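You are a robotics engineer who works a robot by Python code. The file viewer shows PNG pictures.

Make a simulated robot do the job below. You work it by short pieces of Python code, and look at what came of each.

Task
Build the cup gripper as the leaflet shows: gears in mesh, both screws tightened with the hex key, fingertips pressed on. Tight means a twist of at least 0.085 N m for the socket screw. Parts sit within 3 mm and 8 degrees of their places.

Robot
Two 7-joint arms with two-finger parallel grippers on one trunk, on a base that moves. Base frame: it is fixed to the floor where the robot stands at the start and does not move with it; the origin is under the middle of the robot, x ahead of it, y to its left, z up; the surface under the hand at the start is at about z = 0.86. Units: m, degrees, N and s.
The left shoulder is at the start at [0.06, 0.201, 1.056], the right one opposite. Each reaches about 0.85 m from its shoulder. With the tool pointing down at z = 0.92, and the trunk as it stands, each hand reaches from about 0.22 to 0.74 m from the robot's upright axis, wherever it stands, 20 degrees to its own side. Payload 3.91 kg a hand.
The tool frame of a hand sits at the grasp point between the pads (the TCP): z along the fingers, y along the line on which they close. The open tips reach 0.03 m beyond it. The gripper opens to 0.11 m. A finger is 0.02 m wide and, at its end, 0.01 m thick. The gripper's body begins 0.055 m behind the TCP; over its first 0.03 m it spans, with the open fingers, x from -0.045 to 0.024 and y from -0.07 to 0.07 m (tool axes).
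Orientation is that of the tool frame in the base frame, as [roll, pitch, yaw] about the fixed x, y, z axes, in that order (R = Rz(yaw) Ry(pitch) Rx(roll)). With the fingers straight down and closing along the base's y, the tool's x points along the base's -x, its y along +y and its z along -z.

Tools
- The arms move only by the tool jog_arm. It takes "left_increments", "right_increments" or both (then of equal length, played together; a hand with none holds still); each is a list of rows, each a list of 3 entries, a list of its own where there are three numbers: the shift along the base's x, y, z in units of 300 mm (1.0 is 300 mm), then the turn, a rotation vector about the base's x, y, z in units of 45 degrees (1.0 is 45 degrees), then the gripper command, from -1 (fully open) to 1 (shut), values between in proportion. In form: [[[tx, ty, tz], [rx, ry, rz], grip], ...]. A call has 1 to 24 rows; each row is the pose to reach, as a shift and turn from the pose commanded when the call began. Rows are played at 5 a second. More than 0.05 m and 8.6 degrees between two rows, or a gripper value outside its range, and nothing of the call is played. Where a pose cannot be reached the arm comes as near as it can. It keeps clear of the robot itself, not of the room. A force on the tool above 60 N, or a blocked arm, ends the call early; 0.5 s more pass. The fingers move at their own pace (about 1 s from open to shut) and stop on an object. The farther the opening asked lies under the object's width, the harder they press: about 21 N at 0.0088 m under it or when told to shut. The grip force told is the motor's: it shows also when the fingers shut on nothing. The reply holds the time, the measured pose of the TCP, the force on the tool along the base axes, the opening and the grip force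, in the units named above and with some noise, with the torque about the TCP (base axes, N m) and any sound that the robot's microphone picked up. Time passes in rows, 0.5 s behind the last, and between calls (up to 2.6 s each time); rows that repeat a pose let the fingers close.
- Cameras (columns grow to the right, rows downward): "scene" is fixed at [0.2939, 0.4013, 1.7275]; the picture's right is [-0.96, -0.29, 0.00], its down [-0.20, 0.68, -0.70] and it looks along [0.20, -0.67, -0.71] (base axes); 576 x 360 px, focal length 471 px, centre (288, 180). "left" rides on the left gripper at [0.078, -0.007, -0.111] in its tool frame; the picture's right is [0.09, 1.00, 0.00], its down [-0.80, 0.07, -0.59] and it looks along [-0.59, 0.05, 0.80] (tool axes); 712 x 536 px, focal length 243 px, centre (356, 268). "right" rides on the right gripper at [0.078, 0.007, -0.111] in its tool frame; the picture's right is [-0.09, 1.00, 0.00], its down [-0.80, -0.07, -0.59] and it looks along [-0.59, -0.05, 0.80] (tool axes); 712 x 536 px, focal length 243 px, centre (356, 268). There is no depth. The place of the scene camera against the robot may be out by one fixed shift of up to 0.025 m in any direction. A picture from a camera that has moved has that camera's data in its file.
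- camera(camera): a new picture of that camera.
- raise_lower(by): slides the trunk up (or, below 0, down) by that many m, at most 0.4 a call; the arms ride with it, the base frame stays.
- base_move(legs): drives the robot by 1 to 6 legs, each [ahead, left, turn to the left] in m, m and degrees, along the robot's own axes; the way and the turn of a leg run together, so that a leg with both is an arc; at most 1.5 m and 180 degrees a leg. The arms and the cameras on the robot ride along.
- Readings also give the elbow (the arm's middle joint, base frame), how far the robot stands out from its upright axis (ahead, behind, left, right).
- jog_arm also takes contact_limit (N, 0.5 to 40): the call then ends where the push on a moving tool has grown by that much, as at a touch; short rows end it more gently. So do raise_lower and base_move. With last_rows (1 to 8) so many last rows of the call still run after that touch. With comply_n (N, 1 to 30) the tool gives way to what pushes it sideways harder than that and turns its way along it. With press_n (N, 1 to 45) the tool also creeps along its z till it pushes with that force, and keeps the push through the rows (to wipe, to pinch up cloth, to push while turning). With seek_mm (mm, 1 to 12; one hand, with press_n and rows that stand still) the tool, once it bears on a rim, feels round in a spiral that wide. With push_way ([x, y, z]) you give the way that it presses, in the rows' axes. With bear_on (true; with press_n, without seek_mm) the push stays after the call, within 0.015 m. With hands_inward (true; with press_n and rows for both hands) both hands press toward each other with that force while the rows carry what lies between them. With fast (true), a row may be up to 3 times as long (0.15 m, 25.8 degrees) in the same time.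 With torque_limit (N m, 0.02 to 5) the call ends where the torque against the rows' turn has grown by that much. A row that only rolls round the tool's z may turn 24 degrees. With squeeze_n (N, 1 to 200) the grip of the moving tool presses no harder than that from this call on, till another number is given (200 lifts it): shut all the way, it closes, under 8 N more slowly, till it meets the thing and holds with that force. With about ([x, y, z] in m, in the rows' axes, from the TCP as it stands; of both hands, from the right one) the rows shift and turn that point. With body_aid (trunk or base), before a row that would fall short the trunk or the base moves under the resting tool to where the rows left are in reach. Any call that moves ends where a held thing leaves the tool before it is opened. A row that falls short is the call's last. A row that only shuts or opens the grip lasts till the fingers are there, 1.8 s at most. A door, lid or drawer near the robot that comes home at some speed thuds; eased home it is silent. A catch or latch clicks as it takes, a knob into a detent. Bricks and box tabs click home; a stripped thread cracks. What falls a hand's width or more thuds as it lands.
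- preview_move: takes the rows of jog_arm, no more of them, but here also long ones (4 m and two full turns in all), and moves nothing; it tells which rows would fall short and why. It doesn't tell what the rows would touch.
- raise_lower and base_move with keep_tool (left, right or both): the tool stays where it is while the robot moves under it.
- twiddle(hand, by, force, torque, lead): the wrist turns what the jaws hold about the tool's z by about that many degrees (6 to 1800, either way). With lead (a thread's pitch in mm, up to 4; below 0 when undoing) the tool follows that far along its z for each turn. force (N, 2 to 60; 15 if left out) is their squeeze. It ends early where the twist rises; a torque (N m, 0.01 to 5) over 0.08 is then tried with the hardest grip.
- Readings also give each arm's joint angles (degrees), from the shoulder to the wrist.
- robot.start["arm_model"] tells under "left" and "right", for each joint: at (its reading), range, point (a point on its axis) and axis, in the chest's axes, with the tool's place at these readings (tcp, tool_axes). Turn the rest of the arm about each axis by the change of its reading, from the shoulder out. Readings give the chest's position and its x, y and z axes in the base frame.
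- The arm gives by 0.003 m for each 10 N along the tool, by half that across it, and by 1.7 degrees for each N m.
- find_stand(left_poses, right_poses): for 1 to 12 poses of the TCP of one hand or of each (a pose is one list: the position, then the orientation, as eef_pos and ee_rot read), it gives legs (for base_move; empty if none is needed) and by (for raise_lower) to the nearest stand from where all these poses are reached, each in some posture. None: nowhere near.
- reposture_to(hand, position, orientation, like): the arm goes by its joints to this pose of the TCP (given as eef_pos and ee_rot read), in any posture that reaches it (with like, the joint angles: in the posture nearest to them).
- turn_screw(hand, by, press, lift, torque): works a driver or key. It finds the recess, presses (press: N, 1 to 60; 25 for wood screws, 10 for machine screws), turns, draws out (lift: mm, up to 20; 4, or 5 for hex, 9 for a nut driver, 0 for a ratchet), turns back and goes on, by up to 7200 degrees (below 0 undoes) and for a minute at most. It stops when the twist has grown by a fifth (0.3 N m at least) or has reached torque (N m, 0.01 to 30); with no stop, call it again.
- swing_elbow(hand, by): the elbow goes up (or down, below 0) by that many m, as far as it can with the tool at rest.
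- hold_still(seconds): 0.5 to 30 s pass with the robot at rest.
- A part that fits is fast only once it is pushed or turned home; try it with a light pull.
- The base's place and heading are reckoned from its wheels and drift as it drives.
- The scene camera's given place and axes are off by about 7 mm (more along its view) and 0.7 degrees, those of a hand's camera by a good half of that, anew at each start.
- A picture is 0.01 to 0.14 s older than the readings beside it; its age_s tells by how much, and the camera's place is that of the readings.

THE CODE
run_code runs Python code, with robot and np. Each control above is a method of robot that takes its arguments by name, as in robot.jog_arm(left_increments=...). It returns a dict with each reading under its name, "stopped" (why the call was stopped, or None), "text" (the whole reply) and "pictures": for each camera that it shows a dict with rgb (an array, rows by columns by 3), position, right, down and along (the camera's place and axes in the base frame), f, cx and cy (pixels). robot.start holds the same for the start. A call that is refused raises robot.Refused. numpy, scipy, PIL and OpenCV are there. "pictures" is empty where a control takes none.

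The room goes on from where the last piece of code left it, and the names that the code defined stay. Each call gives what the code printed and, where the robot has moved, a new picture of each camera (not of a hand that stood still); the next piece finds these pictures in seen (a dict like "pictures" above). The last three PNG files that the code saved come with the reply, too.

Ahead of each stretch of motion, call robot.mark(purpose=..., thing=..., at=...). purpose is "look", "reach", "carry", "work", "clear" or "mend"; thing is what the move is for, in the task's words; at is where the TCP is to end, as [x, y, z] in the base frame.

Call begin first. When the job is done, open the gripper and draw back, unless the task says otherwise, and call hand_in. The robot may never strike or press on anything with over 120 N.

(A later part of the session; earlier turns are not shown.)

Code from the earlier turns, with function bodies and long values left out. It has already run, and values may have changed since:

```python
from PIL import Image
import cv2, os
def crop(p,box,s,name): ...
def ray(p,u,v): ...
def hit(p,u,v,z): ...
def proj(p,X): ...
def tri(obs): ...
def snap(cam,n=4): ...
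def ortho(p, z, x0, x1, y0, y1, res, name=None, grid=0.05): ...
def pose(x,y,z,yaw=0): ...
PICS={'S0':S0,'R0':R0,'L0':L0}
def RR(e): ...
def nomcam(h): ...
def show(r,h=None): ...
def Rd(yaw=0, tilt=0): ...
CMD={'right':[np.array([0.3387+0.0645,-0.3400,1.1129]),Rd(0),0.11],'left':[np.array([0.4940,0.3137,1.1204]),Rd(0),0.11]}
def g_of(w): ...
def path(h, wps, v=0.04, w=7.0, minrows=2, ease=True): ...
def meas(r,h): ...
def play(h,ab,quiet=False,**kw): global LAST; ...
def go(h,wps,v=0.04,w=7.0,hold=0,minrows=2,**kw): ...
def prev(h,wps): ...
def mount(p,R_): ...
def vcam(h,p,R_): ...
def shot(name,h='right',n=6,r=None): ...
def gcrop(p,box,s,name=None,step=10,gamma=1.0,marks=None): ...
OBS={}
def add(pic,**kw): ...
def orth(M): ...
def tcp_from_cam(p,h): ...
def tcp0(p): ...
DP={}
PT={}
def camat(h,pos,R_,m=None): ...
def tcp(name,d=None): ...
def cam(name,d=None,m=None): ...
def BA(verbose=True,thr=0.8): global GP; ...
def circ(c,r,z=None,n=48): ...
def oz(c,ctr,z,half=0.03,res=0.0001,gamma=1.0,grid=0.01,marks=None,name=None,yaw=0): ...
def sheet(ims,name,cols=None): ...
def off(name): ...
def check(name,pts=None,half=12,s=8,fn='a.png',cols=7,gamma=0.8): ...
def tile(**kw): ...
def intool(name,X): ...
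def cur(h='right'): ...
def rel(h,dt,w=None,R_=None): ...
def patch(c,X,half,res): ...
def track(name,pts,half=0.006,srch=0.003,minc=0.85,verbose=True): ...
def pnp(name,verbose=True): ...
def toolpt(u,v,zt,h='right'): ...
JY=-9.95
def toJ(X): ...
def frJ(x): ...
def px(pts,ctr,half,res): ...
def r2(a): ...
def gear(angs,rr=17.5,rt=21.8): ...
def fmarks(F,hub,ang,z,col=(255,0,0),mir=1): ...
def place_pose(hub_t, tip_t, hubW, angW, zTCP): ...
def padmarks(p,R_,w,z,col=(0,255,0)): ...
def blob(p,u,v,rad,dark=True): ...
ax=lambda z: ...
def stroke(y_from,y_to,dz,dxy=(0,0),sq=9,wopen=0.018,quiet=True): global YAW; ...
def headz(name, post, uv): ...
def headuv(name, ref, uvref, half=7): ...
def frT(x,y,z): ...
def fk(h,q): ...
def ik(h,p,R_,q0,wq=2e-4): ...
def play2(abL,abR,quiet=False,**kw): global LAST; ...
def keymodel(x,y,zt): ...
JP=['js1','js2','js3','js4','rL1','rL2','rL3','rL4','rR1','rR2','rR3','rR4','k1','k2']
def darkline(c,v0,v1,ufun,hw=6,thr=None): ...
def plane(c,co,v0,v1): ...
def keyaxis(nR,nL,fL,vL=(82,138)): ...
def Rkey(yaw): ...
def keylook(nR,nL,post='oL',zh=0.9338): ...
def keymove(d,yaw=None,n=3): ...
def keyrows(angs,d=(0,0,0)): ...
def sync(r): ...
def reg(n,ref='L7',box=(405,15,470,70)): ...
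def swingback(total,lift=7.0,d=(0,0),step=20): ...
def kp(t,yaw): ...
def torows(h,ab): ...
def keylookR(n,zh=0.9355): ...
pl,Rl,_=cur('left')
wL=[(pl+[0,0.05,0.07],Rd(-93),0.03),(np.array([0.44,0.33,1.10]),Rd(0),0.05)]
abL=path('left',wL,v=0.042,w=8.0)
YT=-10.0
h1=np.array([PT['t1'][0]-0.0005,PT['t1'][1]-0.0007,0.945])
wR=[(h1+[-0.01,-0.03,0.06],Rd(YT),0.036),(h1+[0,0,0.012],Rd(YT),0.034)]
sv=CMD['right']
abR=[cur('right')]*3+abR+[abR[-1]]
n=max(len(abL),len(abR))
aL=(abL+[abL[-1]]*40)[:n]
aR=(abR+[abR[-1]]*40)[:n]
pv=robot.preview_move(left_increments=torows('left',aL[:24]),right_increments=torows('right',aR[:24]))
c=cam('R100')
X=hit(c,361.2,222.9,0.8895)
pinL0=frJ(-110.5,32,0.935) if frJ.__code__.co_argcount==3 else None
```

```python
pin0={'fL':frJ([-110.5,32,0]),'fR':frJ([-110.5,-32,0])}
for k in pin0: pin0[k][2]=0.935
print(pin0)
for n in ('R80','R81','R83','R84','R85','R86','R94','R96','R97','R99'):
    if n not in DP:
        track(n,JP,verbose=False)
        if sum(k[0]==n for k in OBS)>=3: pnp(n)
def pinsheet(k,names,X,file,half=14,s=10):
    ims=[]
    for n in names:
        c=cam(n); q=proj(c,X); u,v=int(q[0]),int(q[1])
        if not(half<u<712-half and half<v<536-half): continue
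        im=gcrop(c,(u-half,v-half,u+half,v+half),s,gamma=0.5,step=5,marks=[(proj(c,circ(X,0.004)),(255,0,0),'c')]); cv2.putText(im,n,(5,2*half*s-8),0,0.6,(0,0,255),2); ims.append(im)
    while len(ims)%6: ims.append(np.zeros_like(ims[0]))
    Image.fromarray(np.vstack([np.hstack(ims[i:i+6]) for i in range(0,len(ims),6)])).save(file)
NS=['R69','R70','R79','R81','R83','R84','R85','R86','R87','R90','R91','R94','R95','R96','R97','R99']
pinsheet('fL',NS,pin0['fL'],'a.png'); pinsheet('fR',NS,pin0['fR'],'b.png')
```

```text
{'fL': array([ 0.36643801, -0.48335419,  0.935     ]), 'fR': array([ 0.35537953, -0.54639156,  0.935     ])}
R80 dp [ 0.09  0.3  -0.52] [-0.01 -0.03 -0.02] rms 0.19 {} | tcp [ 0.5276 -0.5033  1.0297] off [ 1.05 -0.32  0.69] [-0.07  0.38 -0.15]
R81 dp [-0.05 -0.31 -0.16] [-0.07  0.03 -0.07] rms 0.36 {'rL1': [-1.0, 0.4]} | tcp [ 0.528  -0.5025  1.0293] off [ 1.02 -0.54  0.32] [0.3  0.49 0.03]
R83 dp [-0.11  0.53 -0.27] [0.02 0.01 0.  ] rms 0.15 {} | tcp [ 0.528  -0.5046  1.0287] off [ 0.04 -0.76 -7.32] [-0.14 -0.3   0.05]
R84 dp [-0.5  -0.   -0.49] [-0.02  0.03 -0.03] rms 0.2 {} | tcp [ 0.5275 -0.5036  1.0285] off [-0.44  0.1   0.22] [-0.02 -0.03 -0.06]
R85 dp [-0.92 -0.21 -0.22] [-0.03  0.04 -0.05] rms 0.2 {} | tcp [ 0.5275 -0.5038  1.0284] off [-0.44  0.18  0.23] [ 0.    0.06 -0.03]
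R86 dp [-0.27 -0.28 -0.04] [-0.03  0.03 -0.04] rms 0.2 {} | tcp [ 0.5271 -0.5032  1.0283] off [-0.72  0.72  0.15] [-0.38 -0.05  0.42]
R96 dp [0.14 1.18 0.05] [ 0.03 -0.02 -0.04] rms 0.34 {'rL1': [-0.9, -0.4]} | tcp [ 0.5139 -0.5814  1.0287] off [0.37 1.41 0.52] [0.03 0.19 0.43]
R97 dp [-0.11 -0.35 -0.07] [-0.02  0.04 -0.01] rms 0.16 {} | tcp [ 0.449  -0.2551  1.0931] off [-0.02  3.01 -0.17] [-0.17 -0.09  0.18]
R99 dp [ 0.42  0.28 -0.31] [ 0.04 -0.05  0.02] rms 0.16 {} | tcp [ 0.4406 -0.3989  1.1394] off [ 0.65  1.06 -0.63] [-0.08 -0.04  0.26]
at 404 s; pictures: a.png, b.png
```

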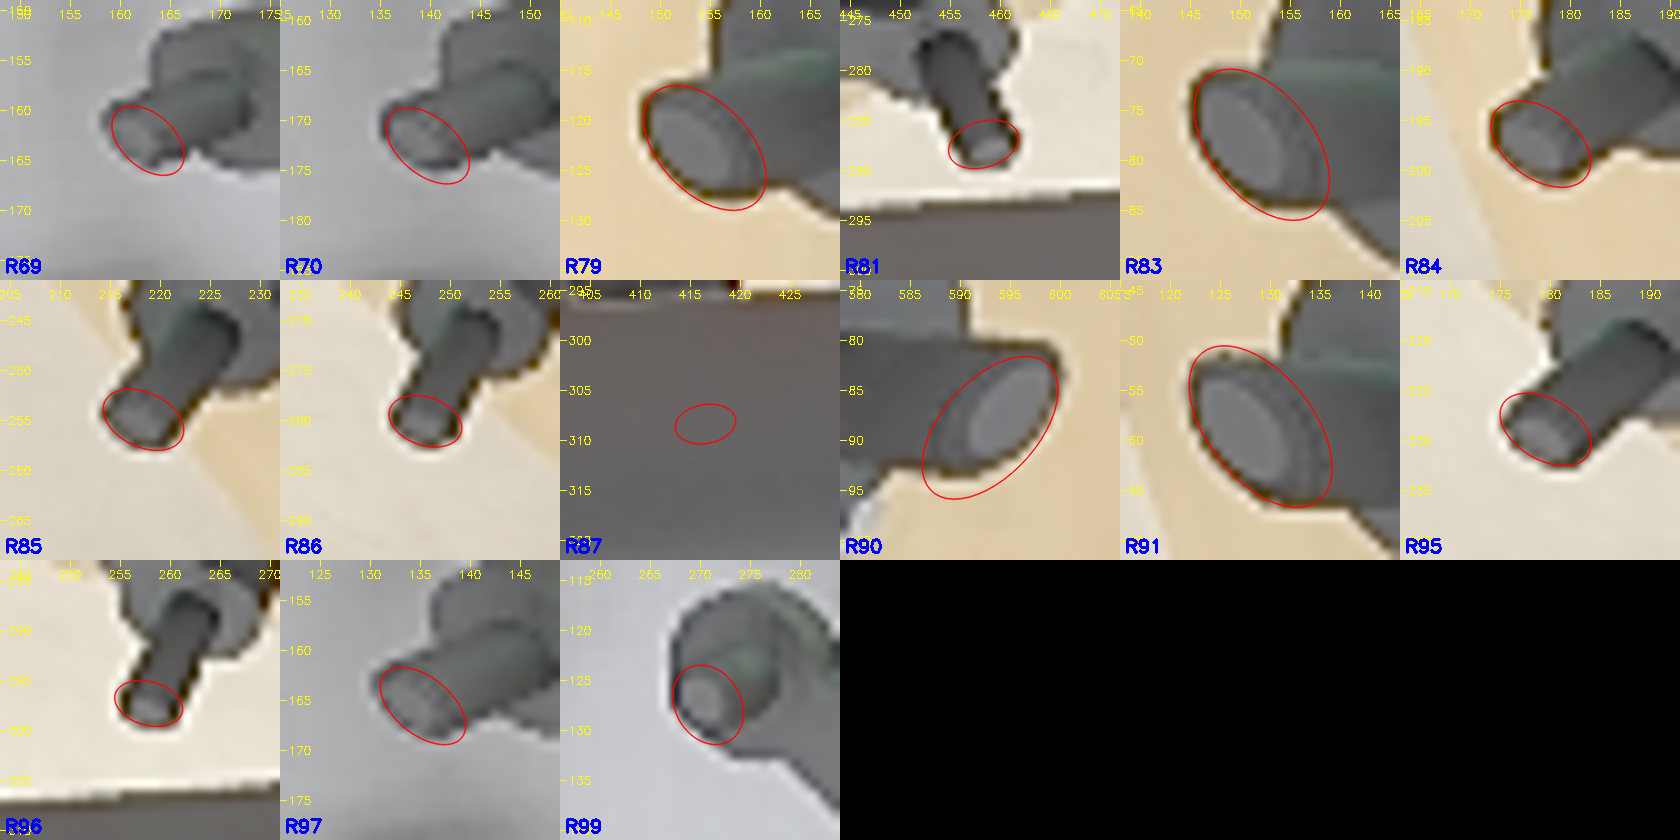

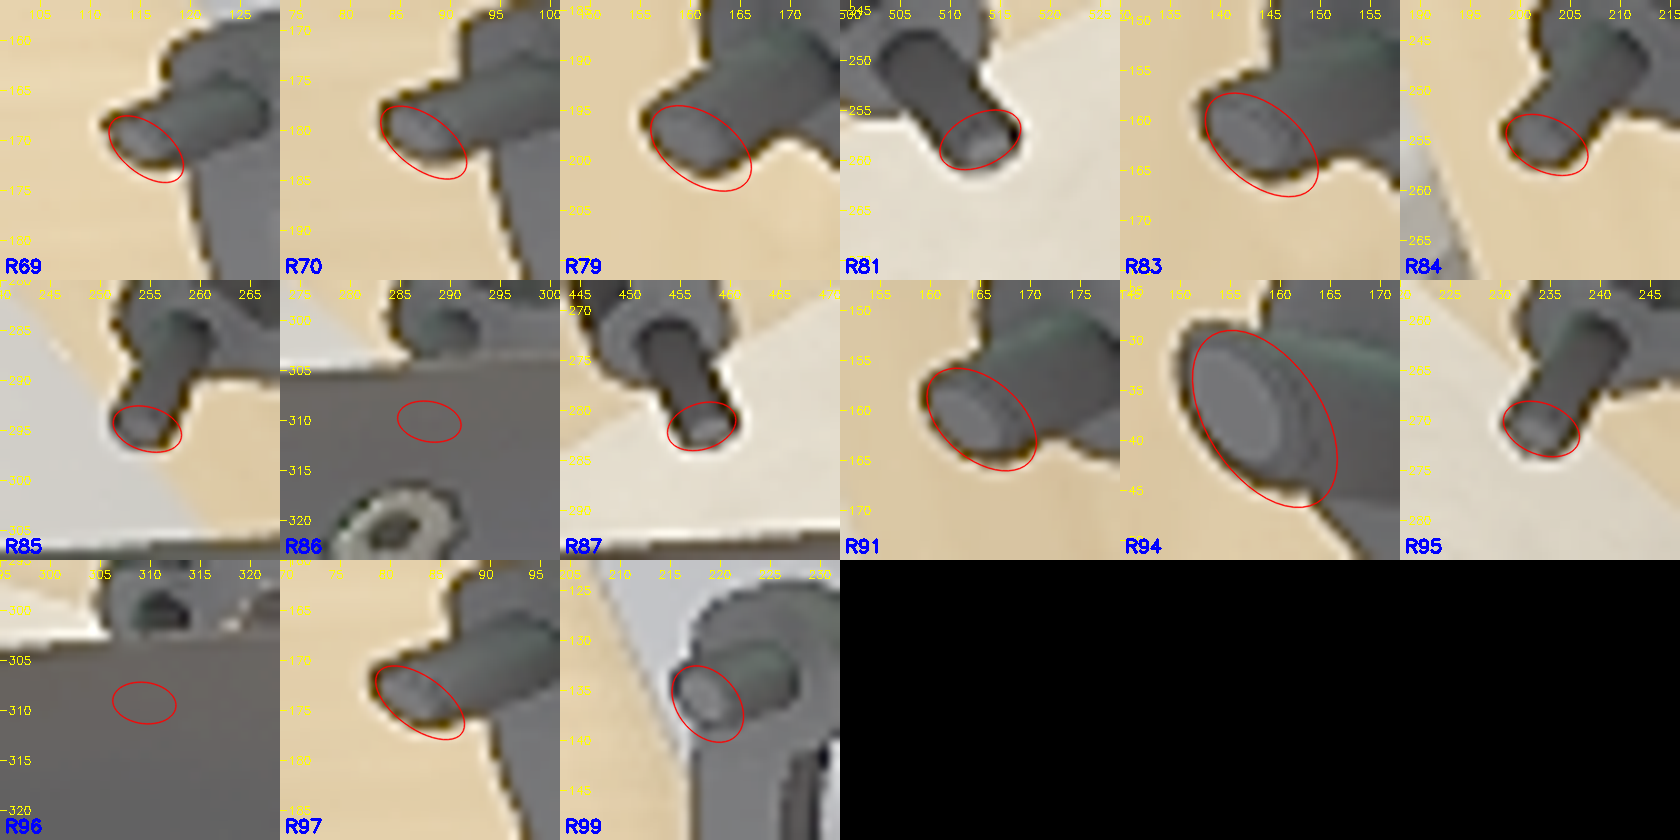

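```python
oL_={'R79':(153.3,122.7),'R83':(150.8,78.4),'R84':(176.5,197.7),'R90':(594.8,87.6),'R91':(127.3,59.2),'R95':(179.2,229.7),'R99':(270.3,127.0),'R97':(134.1,165.0),'R81':(458.8,287.9)}
oR_={'R79':(159.8,198.3),'R83':(142.3,161.5),'R84':(201.8,255.2),'R81':(513.3,258.3),'R91':(163.8,160.8),'R94':(156.0,36.3),'R87':(457.5,282),'R99':(218.2,136),'R97':(81.6,173.5)}
for k,o in (('fL',oL_),('fR',oR_)):
    X,e=tri([(cam(n),*uv) for n,uv in o.items()]); print(k,X,e,toJ(X)); PT[k]=X
    for n,uv in o.items(): add(n,**{k:uv})
robot.mark(purpose='reach',thing='fingertip',at=[0.6464,0.0125,0.9085])
tg=rel('right',(-1.2,-0.3,34.3),0.030)
r=go('right',[tg],v=0.011,hold=2)
shot('R101'); c=cam('R101')
gcrop(c,(310,180,420,300),8,'a.png')
print(tcp('R101')[0],off('R101'))
```

```text
fL [ 0.36571191 -0.48345382  0.93539725] [[-0.2, 0.2], [-0.2, -0.2], [-0.3, 0.2], [-0.4, 0.1], [0.4, -0.1], [-0.0, 0.0], [0.0, -0.1], [0.3, 0.1], [0.1, 0.0]] [-111.19796193   31.77641308  935.39724774]
fR [ 0.35444374 -0.54620179  0.9351354 ] [[0.0, 0.2], [0.5, 0.4], [-0.1, 0.3], [0.1, 0.3], [0.1, 0.1], [0.7, 0.4], [0.1, 0.1], [0.2, -0.4], [0.6, -0.0]] [-111.45450255  -31.97477636  935.1353958 ]
right t 406.0 pos [0.6466 0.0127 0.9092] rot [-1.795e+02  1.000e-01  1.701e+02] F [0.0, -0.8, 0.2] M [0.0, -0.01, 0.02] w 0.0303 gf 0.2 q [-30.2, 64.4, -15.0, 59.0, -5.8, 65.5, 35.3]
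  >> ["right joints allow a turn about the tool's z of: [160.0, -230.0]"]
   meas-cmd mm [-0.1  1.  -1.5] deg [-0.51 -0.01  0.1 ] rows 8
[0.64694883 0.01248955 0.91035481] (array([ 0.00025231,  0.00074975, -0.00034519]), array([-0.46736541,  0.04892446,  0.06518158]))
at 406 s; pictures: scene, right, a.png
```

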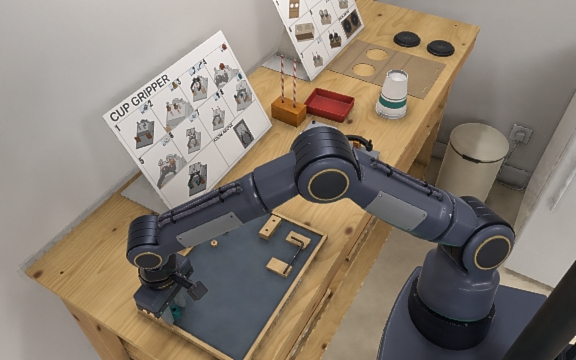

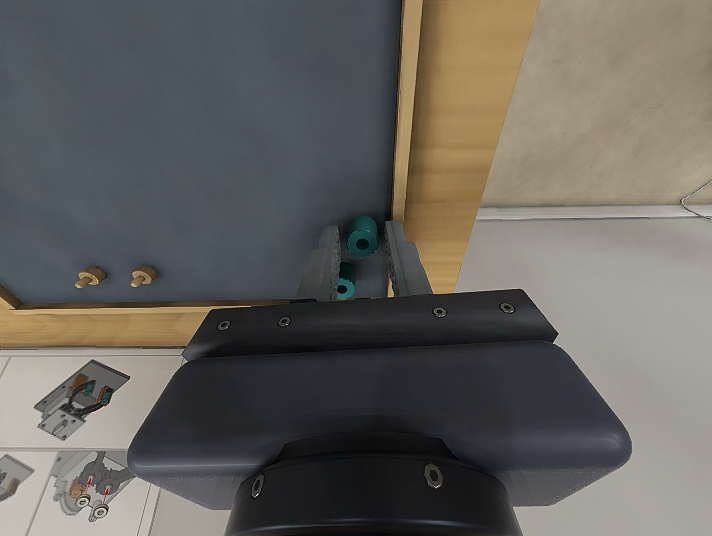

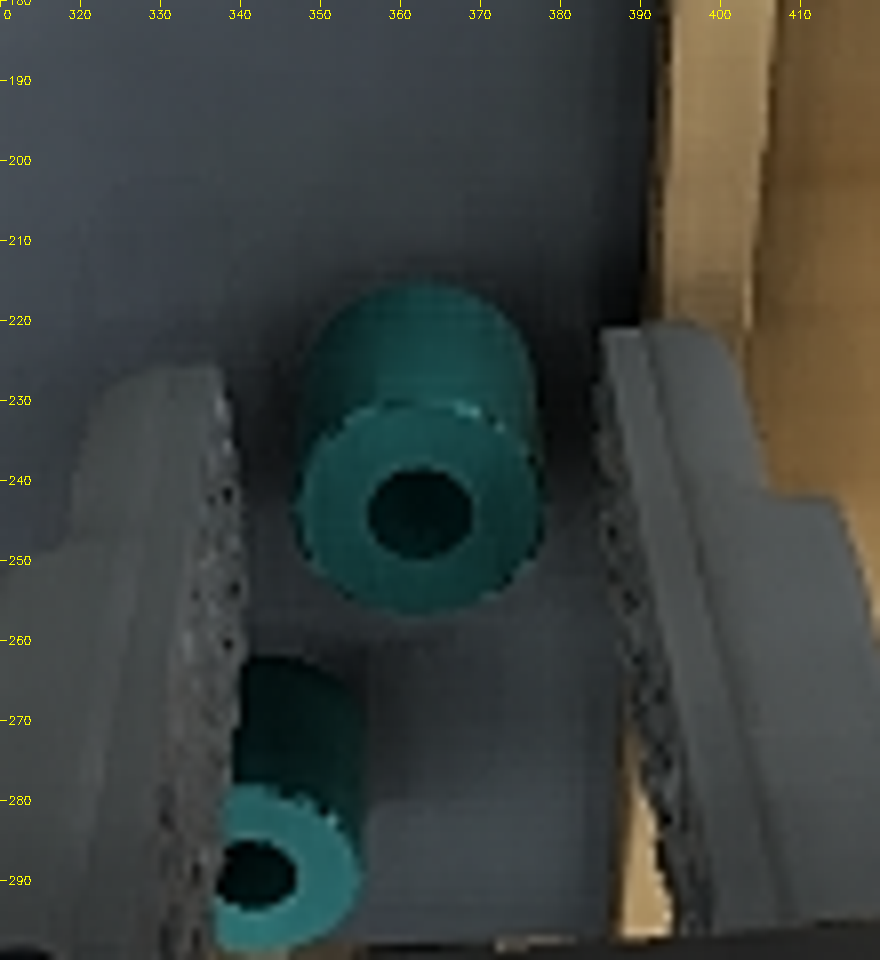

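```python
print(toolpt(362.5,244.1,20.3))
p,Rc,_=cur('right')
r=play('right',[(p,Rc,0.0)]*2)
shot('R102')
if 0.017<r['right_grip_width']<0.0225:
    hv=np.array([PT['fR'][0]-0.0005,PT['fR'][1]-0.0005,0.9352+0.032+0.0425])
    wps=[(p+[0,0,0.035],Rc,0),(p+[-0.04,-0.06,0.10],Rd(YT),0),(hv+[0.006,0.014,0.008],Rd(YT),0)]
    ab=path('right',wps,v=0.042)
    sv=CMD['right']; CMD['right']=list(wps[-1]); ab+=path('right',[(hv,Rd(YT),0)],v=0.009,ease=False); CMD['right']=sv
    ab+=[ab[-1]]*2
    pv=robot.preview_move(right_increments=torows('right',ab[:24])); print(len(ab),pv['text'])
    robot.mark(purpose='carry',thing='fingertip',at=[float(hv[0]),float(hv[1]),0.9595])
    r=play('right',ab)
    shot('R103'); track('R103',JP); pnp('R103'); c=cam('R103')
    gcrop(c,(310,170,420,280),9,'a.png',gamma=0.6,marks=[(proj(c,circ(PT['fR'],0.003)),(255,0,0),'c')])
    pinsheet('fL',['R103'],PT['fL'],'b.png')
```

```text
[-0.21540969  0.22122797 20.3       ]
right t 407.0 pos [0.6467 0.0131 0.9095] rot [180.   -0.3 170.1] F [-0.2, 0.5, -0.3] M [0.01, -0.01, -0.01] w 0.0199 gf 20.6 q [-29.9, 64.3, -14.8, 58.9, -5.5, 65.6, 35.0]
  >> ["right joints allow a turn about the tool's z of: [160.0, -230.0]"]
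   meas-cmd mm [ 0.   1.4 -1.2] deg [0.05 0.3  0.1 ] rows 2
23 every row is in reach
right t 412.5 pos [ 0.3544 -0.5441  1.0084] rot [-1.799e+02  1.000e-01  1.701e+02] F [0.0, -0.9, -0.5] M [0.0, 0.03, 0.03] w 0.0199 gf 20.9 q [15.5, 10.1, -39.3, 94.7, -6.1, 61.2, -41.4]
  >> ["right joints allow a turn about the tool's z of: [270.0, -130.0]"]
   meas-cmd mm [ 0.5  2.6 -1.3] deg [-0.12 -0.08  0.1 ] rows 23
R103 tracked ['k1']
R103 dp [ 0.13 -0.64 -0.23] [-0.06 -0.   -0.03] rms 0.15 {} | tcp [ 0.3545 -0.5446  1.0089] off [ 0.6   2.11 -0.76] [-0.18 -0.08  0.12]
at 412 s; pictures: scene, right, a.png, b.png
```

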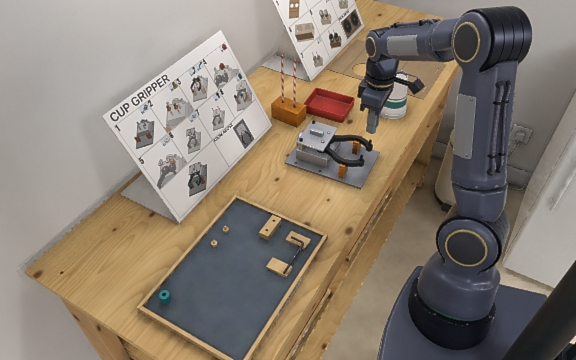

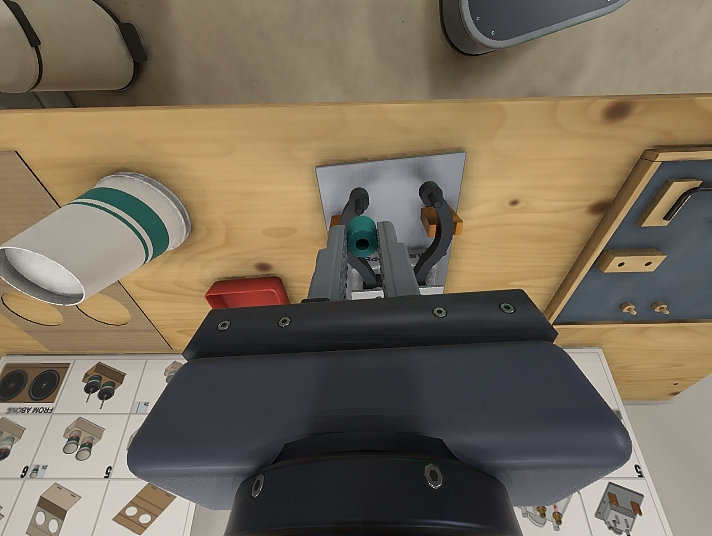

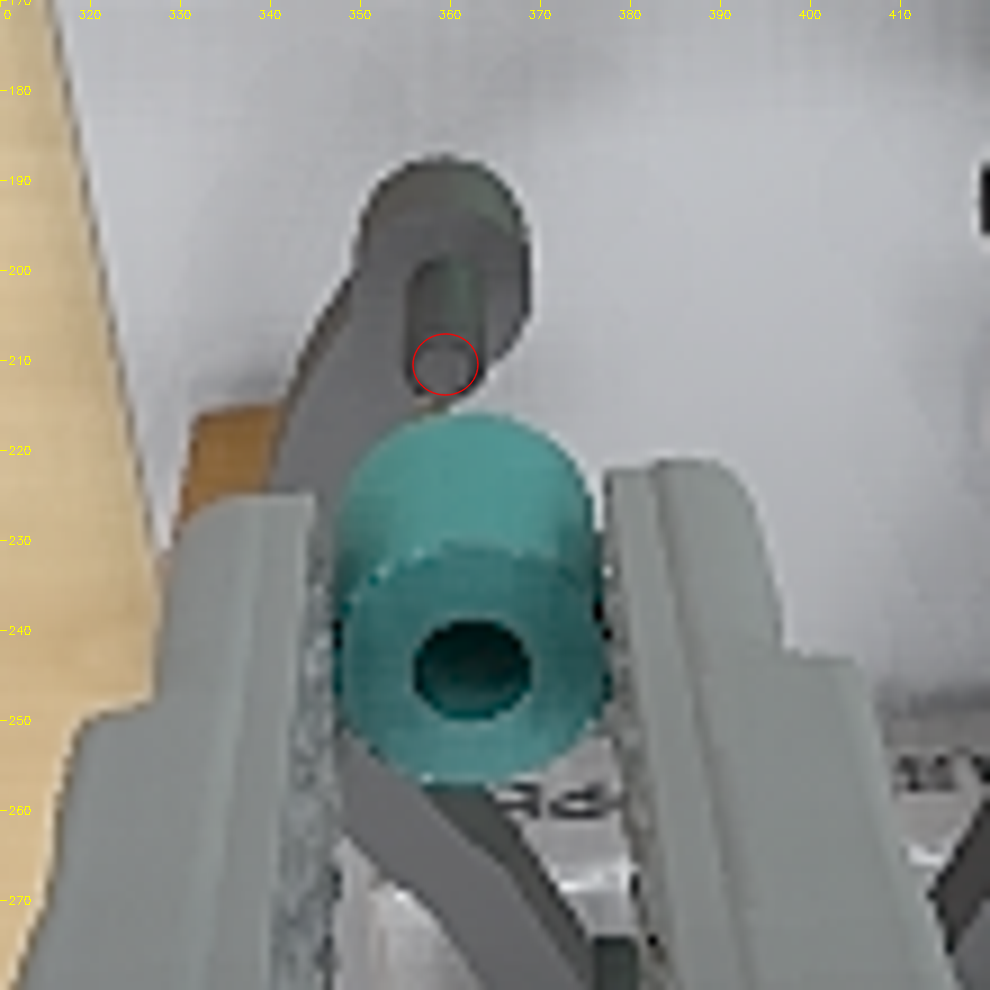

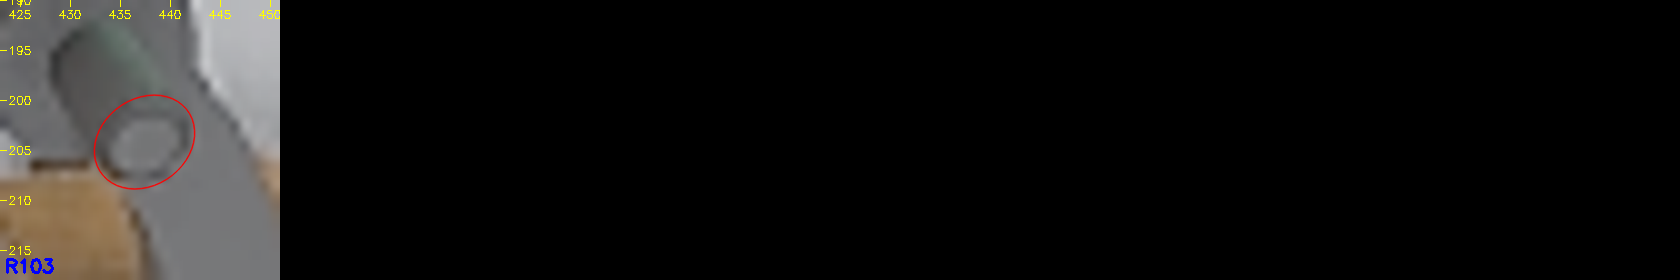

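```python
add('R103',fR=(359.4,211.0),fL=(437.6,204.5)); pnp('R103')
top=toolpt(362.5,244.3,20.0); edge=toolpt(361.8,216.0,42.3); print('top',top,'edge',edge,'r',np.linalg.norm(toolpt(347.0,245,20)-toolpt(378.2,243.5,20))/2)
pin=intool('R103',PT['fR'])*1e3; print('pin in tool',pin)
FT=np.array([top[0],top[1],42.3])
d=pin-FT-[0,0,3.0]; print(d)
r=go('right',[rel('right',d)],v=0.009,hold=3)
shot('R104'); track('R104',JP+['fL'],half=0.005); pnp('R104'); c=cam('R104')
print('pin-part',intool('R104',PT['fR'])*1e3-FT)
P0=PT['fR'].copy(); P0[2]=0.917
gcrop(c,(310,170,420,280),9,'a.png',gamma=0.6,marks=[(proj(c,circ(P0,0.004)),(255,0,0),'c'),(proj(c,circ(P0,0.009)),(255,0,0),'c')])
pinsheet('fL',['R104'],PT['fL'],'b.png')
```

```text
R103 dp [-0.04 -0.62 -0.44] [-0.05 -0.01 -0.06] rms 0.14 {} | tcp [ 0.3544 -0.5446  1.0087] off [ 0.43  2.13 -0.96] [-0.17 -0.09  0.1 ]
top [-0.18549436  0.21866614 20.        ] edge [ 9.46228284  0.86301869 42.3       ] r 10.223732199171215
pin in tool [-0.1917158  -1.39920446 73.60498299]
[-6.22143924e-03 -1.61787060e+00  2.83049830e+01]
right t 414.4 pos [ 0.3545 -0.5459  0.981 ] rot [1.800e+02 1.000e-01 1.701e+02] F [0.0, -0.3, 0.0] M [0.01, 0.05, 0.0] w 0.0199 gf 20.6 q [15.5, 13.6, -42.2, 96.6, -2.5, 56.5, -44.7]
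  >> ["right joints allow a turn about the tool's z of: [270.0, -130.0]"]
   meas-cmd mm [ 0.8  2.4 -0.4] deg [-0.02 -0.1   0.1 ] rows 9
R104 tracked ['rL4', 'k1']
R104 dp [-0.68 -0.48 -0.57] [-0.03  0.04  0.02] rms 0.16 {} | tcp [ 0.3543 -0.5465  0.9804] off [ 0.67  1.76 -1.03] [-0.11 -0.02  0.18]
pin-part [0.16506782 0.21290772 2.92964387]
at 414 s; pictures: scene, right, a.png, b.png
```

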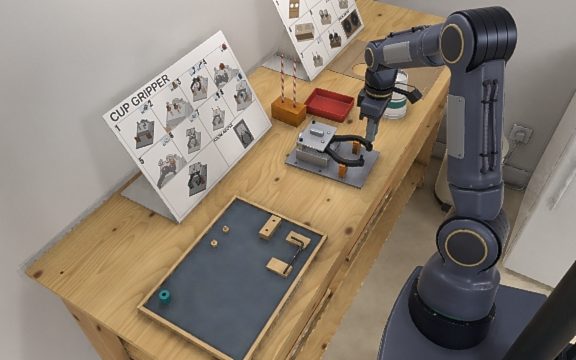

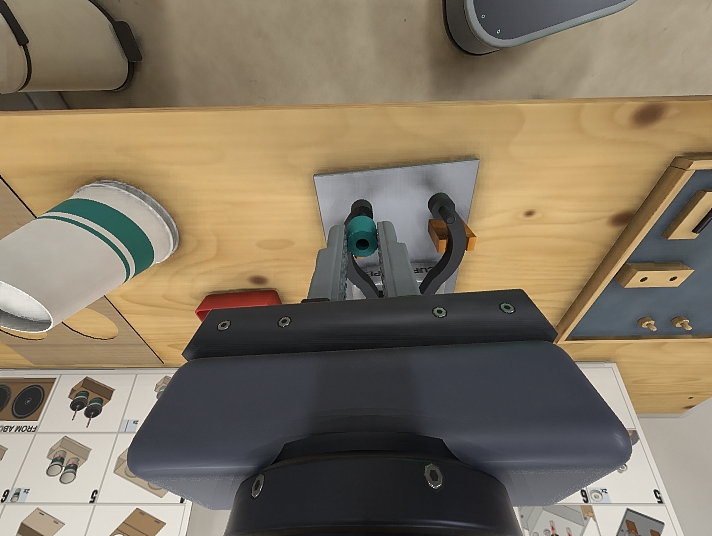

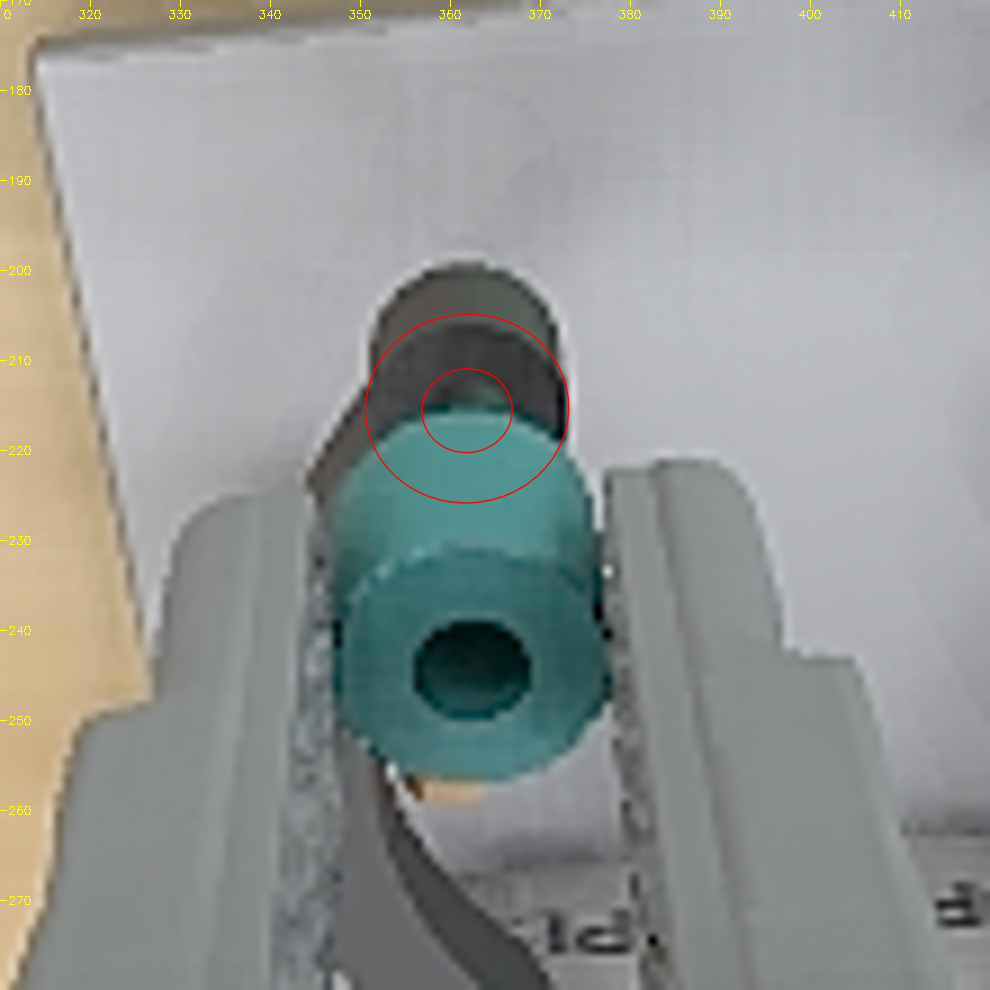

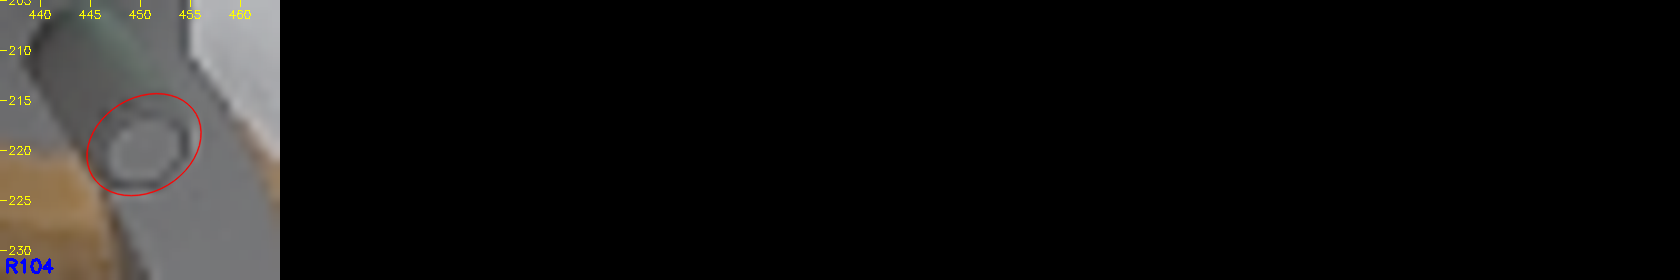

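```python
p,Rc,_=cur('right')
robot.mark(purpose='work',thing='fingertip',at=[float(p[0]),float(p[1]),0.9595])
ab=[(p+[0,0,-d/1000],Rc,0.0) for d in np.arange(2,23,2.0)]
r=play('right',ab,contact_limit=6)
if r['stopped']: CMD['right'][0][2]=r['right_eef_pos'][2]
shot('R105'); c=cam('R105')
gcrop(c,(310,170,420,280),9,'a.png',gamma=0.6)
```

```text
right t 417.1 pos [ 0.3541 -0.5478  0.9658] rot [-1.799e+02  1.000e-01  1.701e+02] F [0.7, -0.2, 1.3] M [-0.04, -0.02, 0.0] w 0.0199 gf 20.9 q [17.0, 15.3, -41.7, 97.6, -1.0, 53.8, -45.9]
STOPPED: stopped in row 11 (right hand): the force on the tool changed by as much as was asked; the commanded pose now lies on the row's line, as far along as the tool got
  >> ["right joints allow a turn about the tool's z of: [270.0, -130.0]", "stopped in row 11 (right hand): the force on the tool changed by as much as was asked; the commanded pose now lies on the row's line, as far along as the tool got"]
   meas-cmd mm [0.4 0.5 6.4] deg [-0.12 -0.08  0.1 ] rows 11
at 417 s; pictures: scene, right, a.png
```

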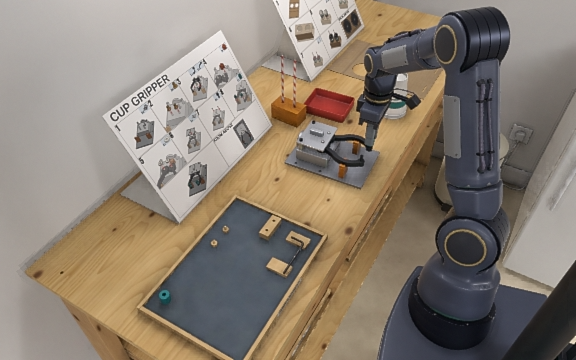

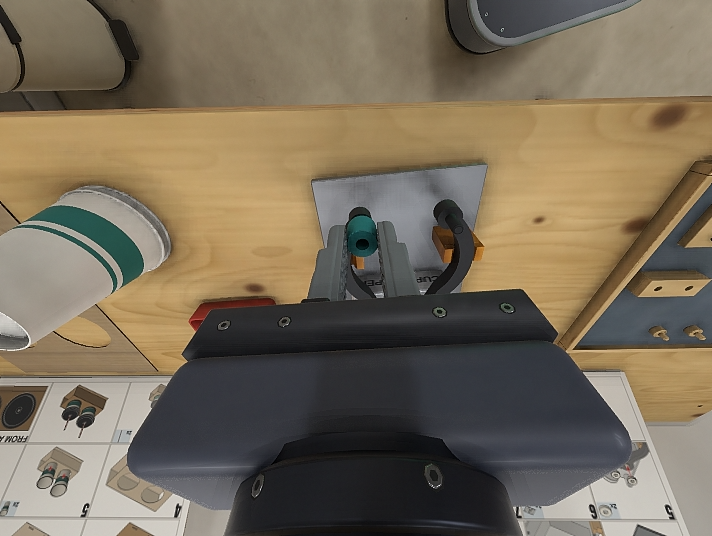

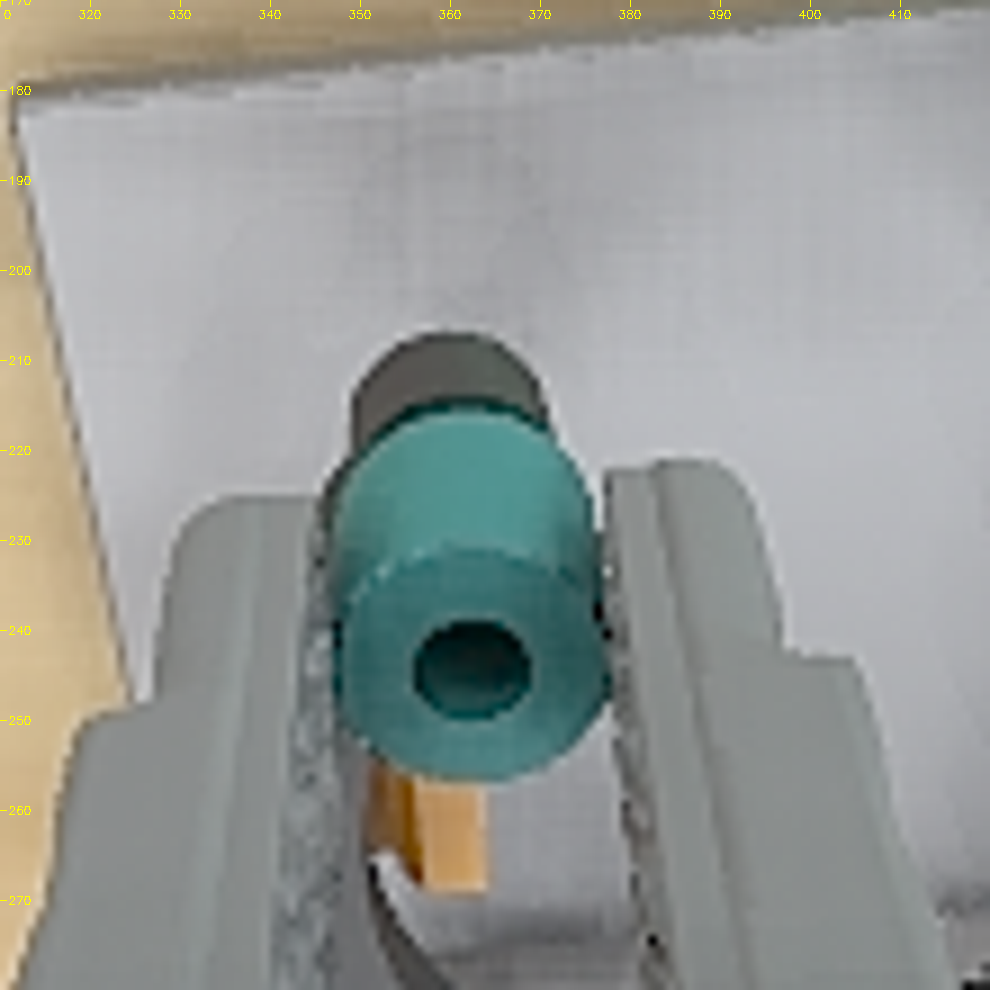

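```python
p,Rc,_=cur('right')
r=play('right',[(p,Rc,0.0)]*9,press_n=20)
print([l for l in r['text'].split('\n') if not l.startswith('left')])
shot('R106'); c=cam('R106')
gcrop(c,(310,170,420,280),9,'a.png',gamma=0.6)
track('R106',JP+['fL'],half=0.005); pnp('R106')
```

```text
right t 419.2 pos [ 0.3545 -0.5462  0.9561] rot [-179.6    0.4  170.2] F [0.1, 0.3, 12.3] M [-0.12, -0.03, 0.01] w 0.0199 gf 21.4 q [17.6, 16.1, -41.4, 98.3, -0.5, 52.1, -46.3]
  >> ["right joints allow a turn about the tool's z of: [270.0, -130.0]"]
   meas-cmd mm [ 0.8  2.1 -9.7] deg [-0.46 -0.33  0.2 ] rows 9
['t: 419.2', 'right_eef_pos: [0.3545, -0.5462, 0.9561]', 'right_ee_rot: [-179.6, 0.4, 170.2]', 'right_wrist_force: [0.1, 0.3, 12.3]', 'right_mean force: [-0.63, 1.33, 14.26]', 'right_moment: [-0.12, -0.03, 0.01]', 'right_grip_width: 0.0199', 'right_gripper_force: 21.4', 'right_joint angles: [17.6, 16.1, -41.4, 98.3, -0.5, 52.1, -46.3]', 'right_elbow: [0.2138, -0.3386, 1.3525]', "right joints allow a turn about the tool's z of: [270.0, -130.0]", 'trunk travel left (down, up): [-0.5, 0.09]', 'robot x, y, heading: [0.0622, 0.0031, -0.1]', 'stands out: [0.419, 0.287, 0.384, 0.605]', 'chest position: [0.0654, 0.0007, 1.0561]', 'chest axes: [[1.0, 0.0, -0.0008], [0.0, 1.0, -0.0004], [0.0008, 0.0004, 1.0]]']
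R106 tracked ['rL4', 'k1']
R106 dp [-0.08 -0.55 -0.19] [-0.01  0.01 -0.  ] rms 0.11 {} | tcp [ 0.3539 -0.5463  0.9567] off [ 0.21  2.   -9.06] [-0.46 -0.3   0.16]
at 419 s; pictures: scene, right, a.png
```

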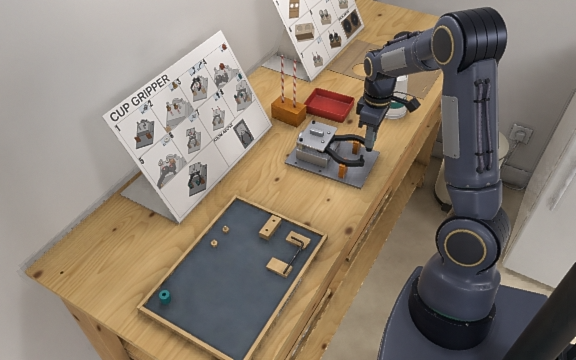

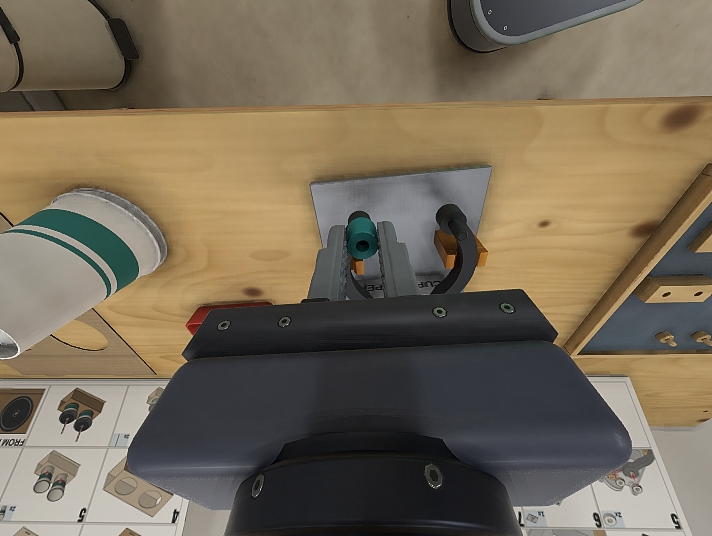

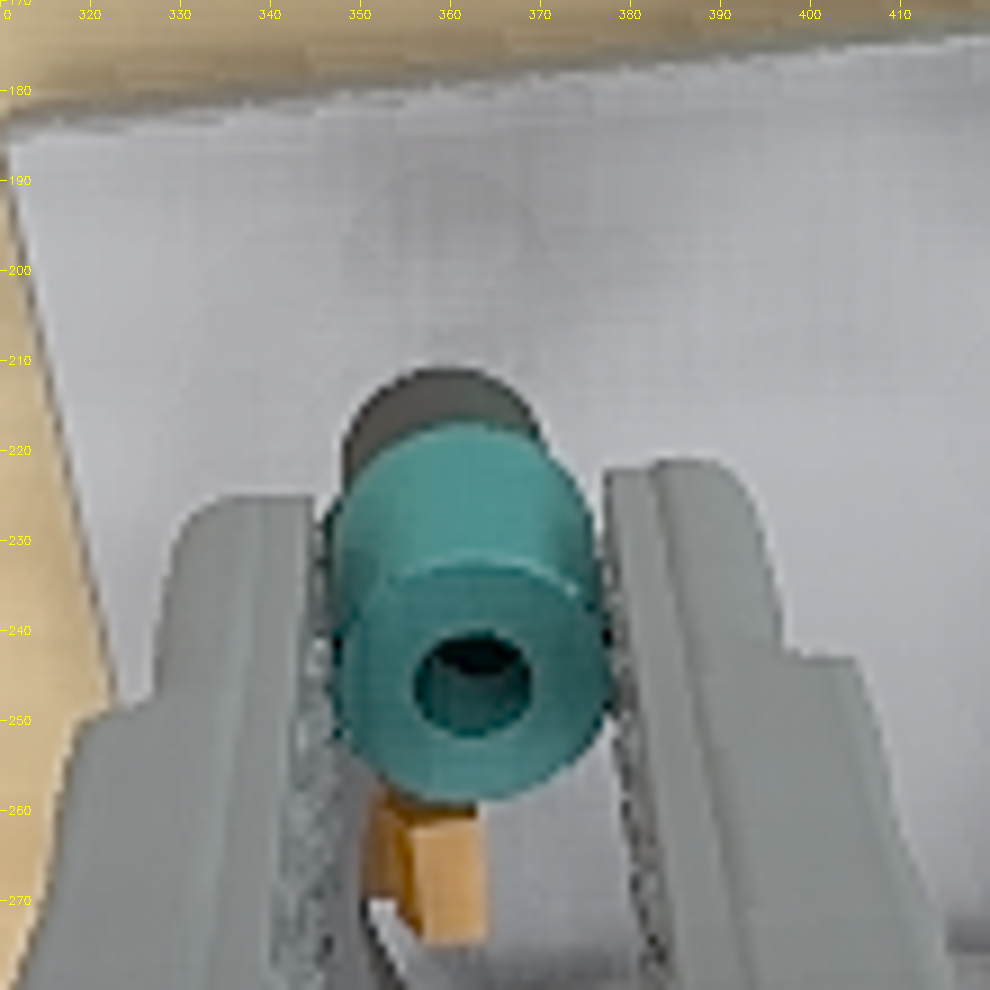

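```python
ims=[gcrop(cam(n),(350,232,376,258),22,gamma=0.4,step=5) for n in ('R104','R105','R106')]
Image.fromarray(np.hstack(ims)).save('a.png')
track('R105',JP+['fL'],half=0.005); pnp('R105')
for n,uv in (('R103',(359.3,187.3)),('R104',(361.8,199.0)),('R105',(360.2,206.7)),('R106',(359.4,210.7))):
    c=cam(n); print(n,np.round(toJ(hit(c,*uv,0.905)),2), np.round(tcp(n)[0],4))
for z in (20,19,18,17,16): print(z,toolpt(362.6,246.1,z),np.linalg.norm(toolpt(347.0,247,z)-toolpt(378.3,245.5,z))/2, toolpt(361.8,217,z+22.3))
ims=[oz(cam(n),PT['fL'],0.917,half=0.02,res=0.0001,gamma=0.6,yaw=JY) for n in ('R103','R104','R105','R106')]
Image.fromarray(np.hstack(ims)).save('b.png')
```

```text
R105 tracked ['rL4', 'k1']
R105 dp [-0.46 -0.22 -0.56] [-0.03  0.02  0.01] rms 0.11 {} | tcp [ 0.3536 -0.547   0.9651] off [-0.02  1.32 -0.75] [-0.15 -0.09  0.12]
R103 [-120.85  -31.22  905.  ] [ 0.3544 -0.5446  1.0087]
R104 [-120.51  -31.18  905.  ] [ 0.3543 -0.5465  0.9804]
R105 [-121.    -33.17  905.  ] [ 0.3536 -0.547   0.9651]
R106 [-121.14  -33.32  905.  ] [ 0.3539 -0.5463  0.9567]
20 [-1.56776298  0.17425753 20.        ] 10.315728047758336 [ 8.70379917  0.80109781 42.3       ]
19 [-0.95006414  0.20662283 19.        ] 10.240340838154834 [ 9.17039356  0.82498871 41.3       ]
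18 [-0.3323653   0.23898814 18.        ] 10.16495362855133 [ 9.63698794  0.84887962 40.3       ]
17 [ 0.28533354  0.27135344 17.        ] 10.08956641894783 [10.10358233  0.87277053 39.3       ]
16 [ 0.90303238  0.30371875 16.        ] 10.014179209344327 [10.57017672  0.89666144 38.3       ]
at 419 s; pictures: a.png, b.png
```

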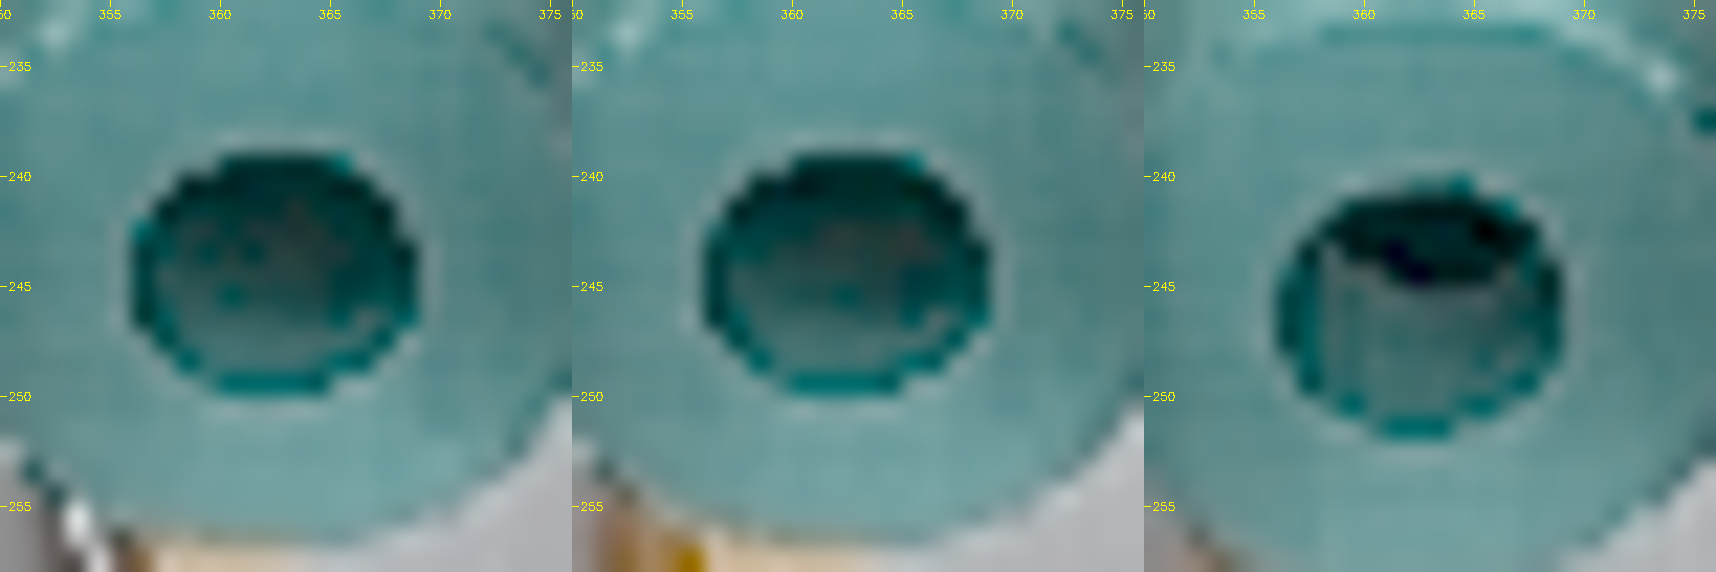

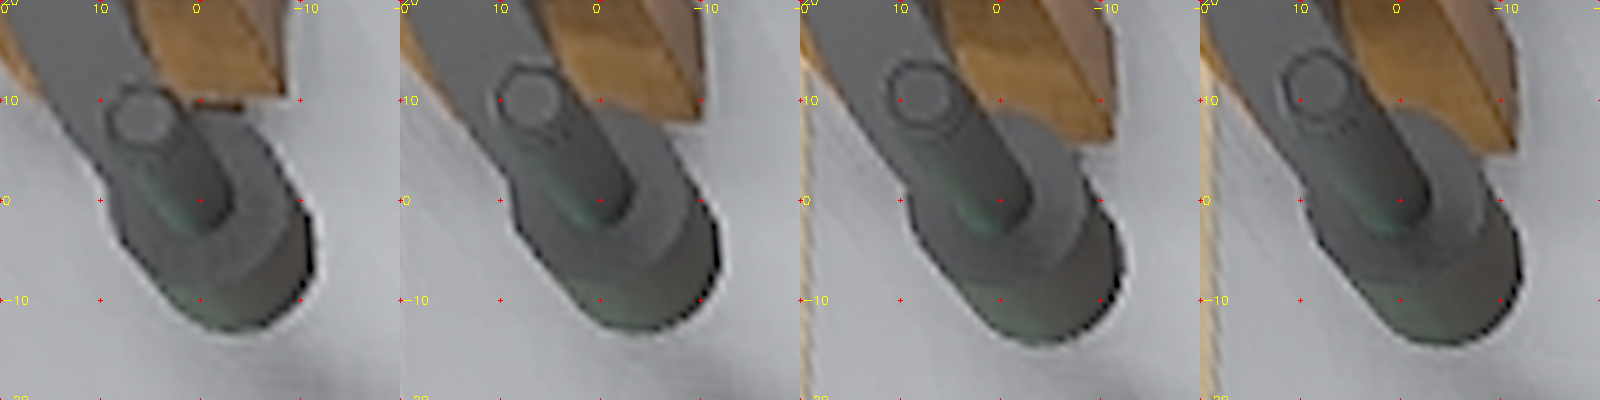

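```python
p,Rc,_=cur('right')
# commanded pose lies some 4 mm under the measured one after the press
CMD['right'][0]=p+[0,0,-0.0097-0.004]
p,Rc,_=cur('right')
ab=[(p+[0,0,0.003],Rc,0.0),(p+[0,0,0.004],Rc,0.028),(p+[0,0,0.004],Rc,0.028),(p+[0,0,0.012],Rc,0.028),(p+[0,0,0.022],Rc,0.028),(p+[0,0,0.027],Rc,0.028)]
r=play('right',ab)
shot('R107'); c=cam('R107'); track('R107',JP+['fL'],half=0.005); pnp('R107')
gcrop(c,(320,180,410,270),11,'a.png',gamma=0.5)
```

```text
right t 420.9 pos [ 0.3547 -0.546   0.9801] rot [179.9   0.  170.2] F [-0.3, -0.7, -0.3] M [-0.02, -0.02, 0.01] w 0.0282 gf 0.0 q [16.0, 13.7, -41.7, 96.4, -2.4, 56.6, -44.6]
  >> ["right joints allow a turn about the tool's z of: [270.0, -130.0]"]
   meas-cmd mm [1.  2.3 1. ] deg [ 0.1  -0.02  0.2 ] rows 6
R107 tracked ['rL4', 'k1']
R107 dp [-0.09 -0.65 -0.3 ] [-0.03  0.01 -0.01] rms 0.1 {} | tcp [ 0.3544 -0.5467  0.9799] off [0.71 1.64 0.79] [0.02 0.01 0.17]
at 421 s; pictures: scene, right, a.png
```

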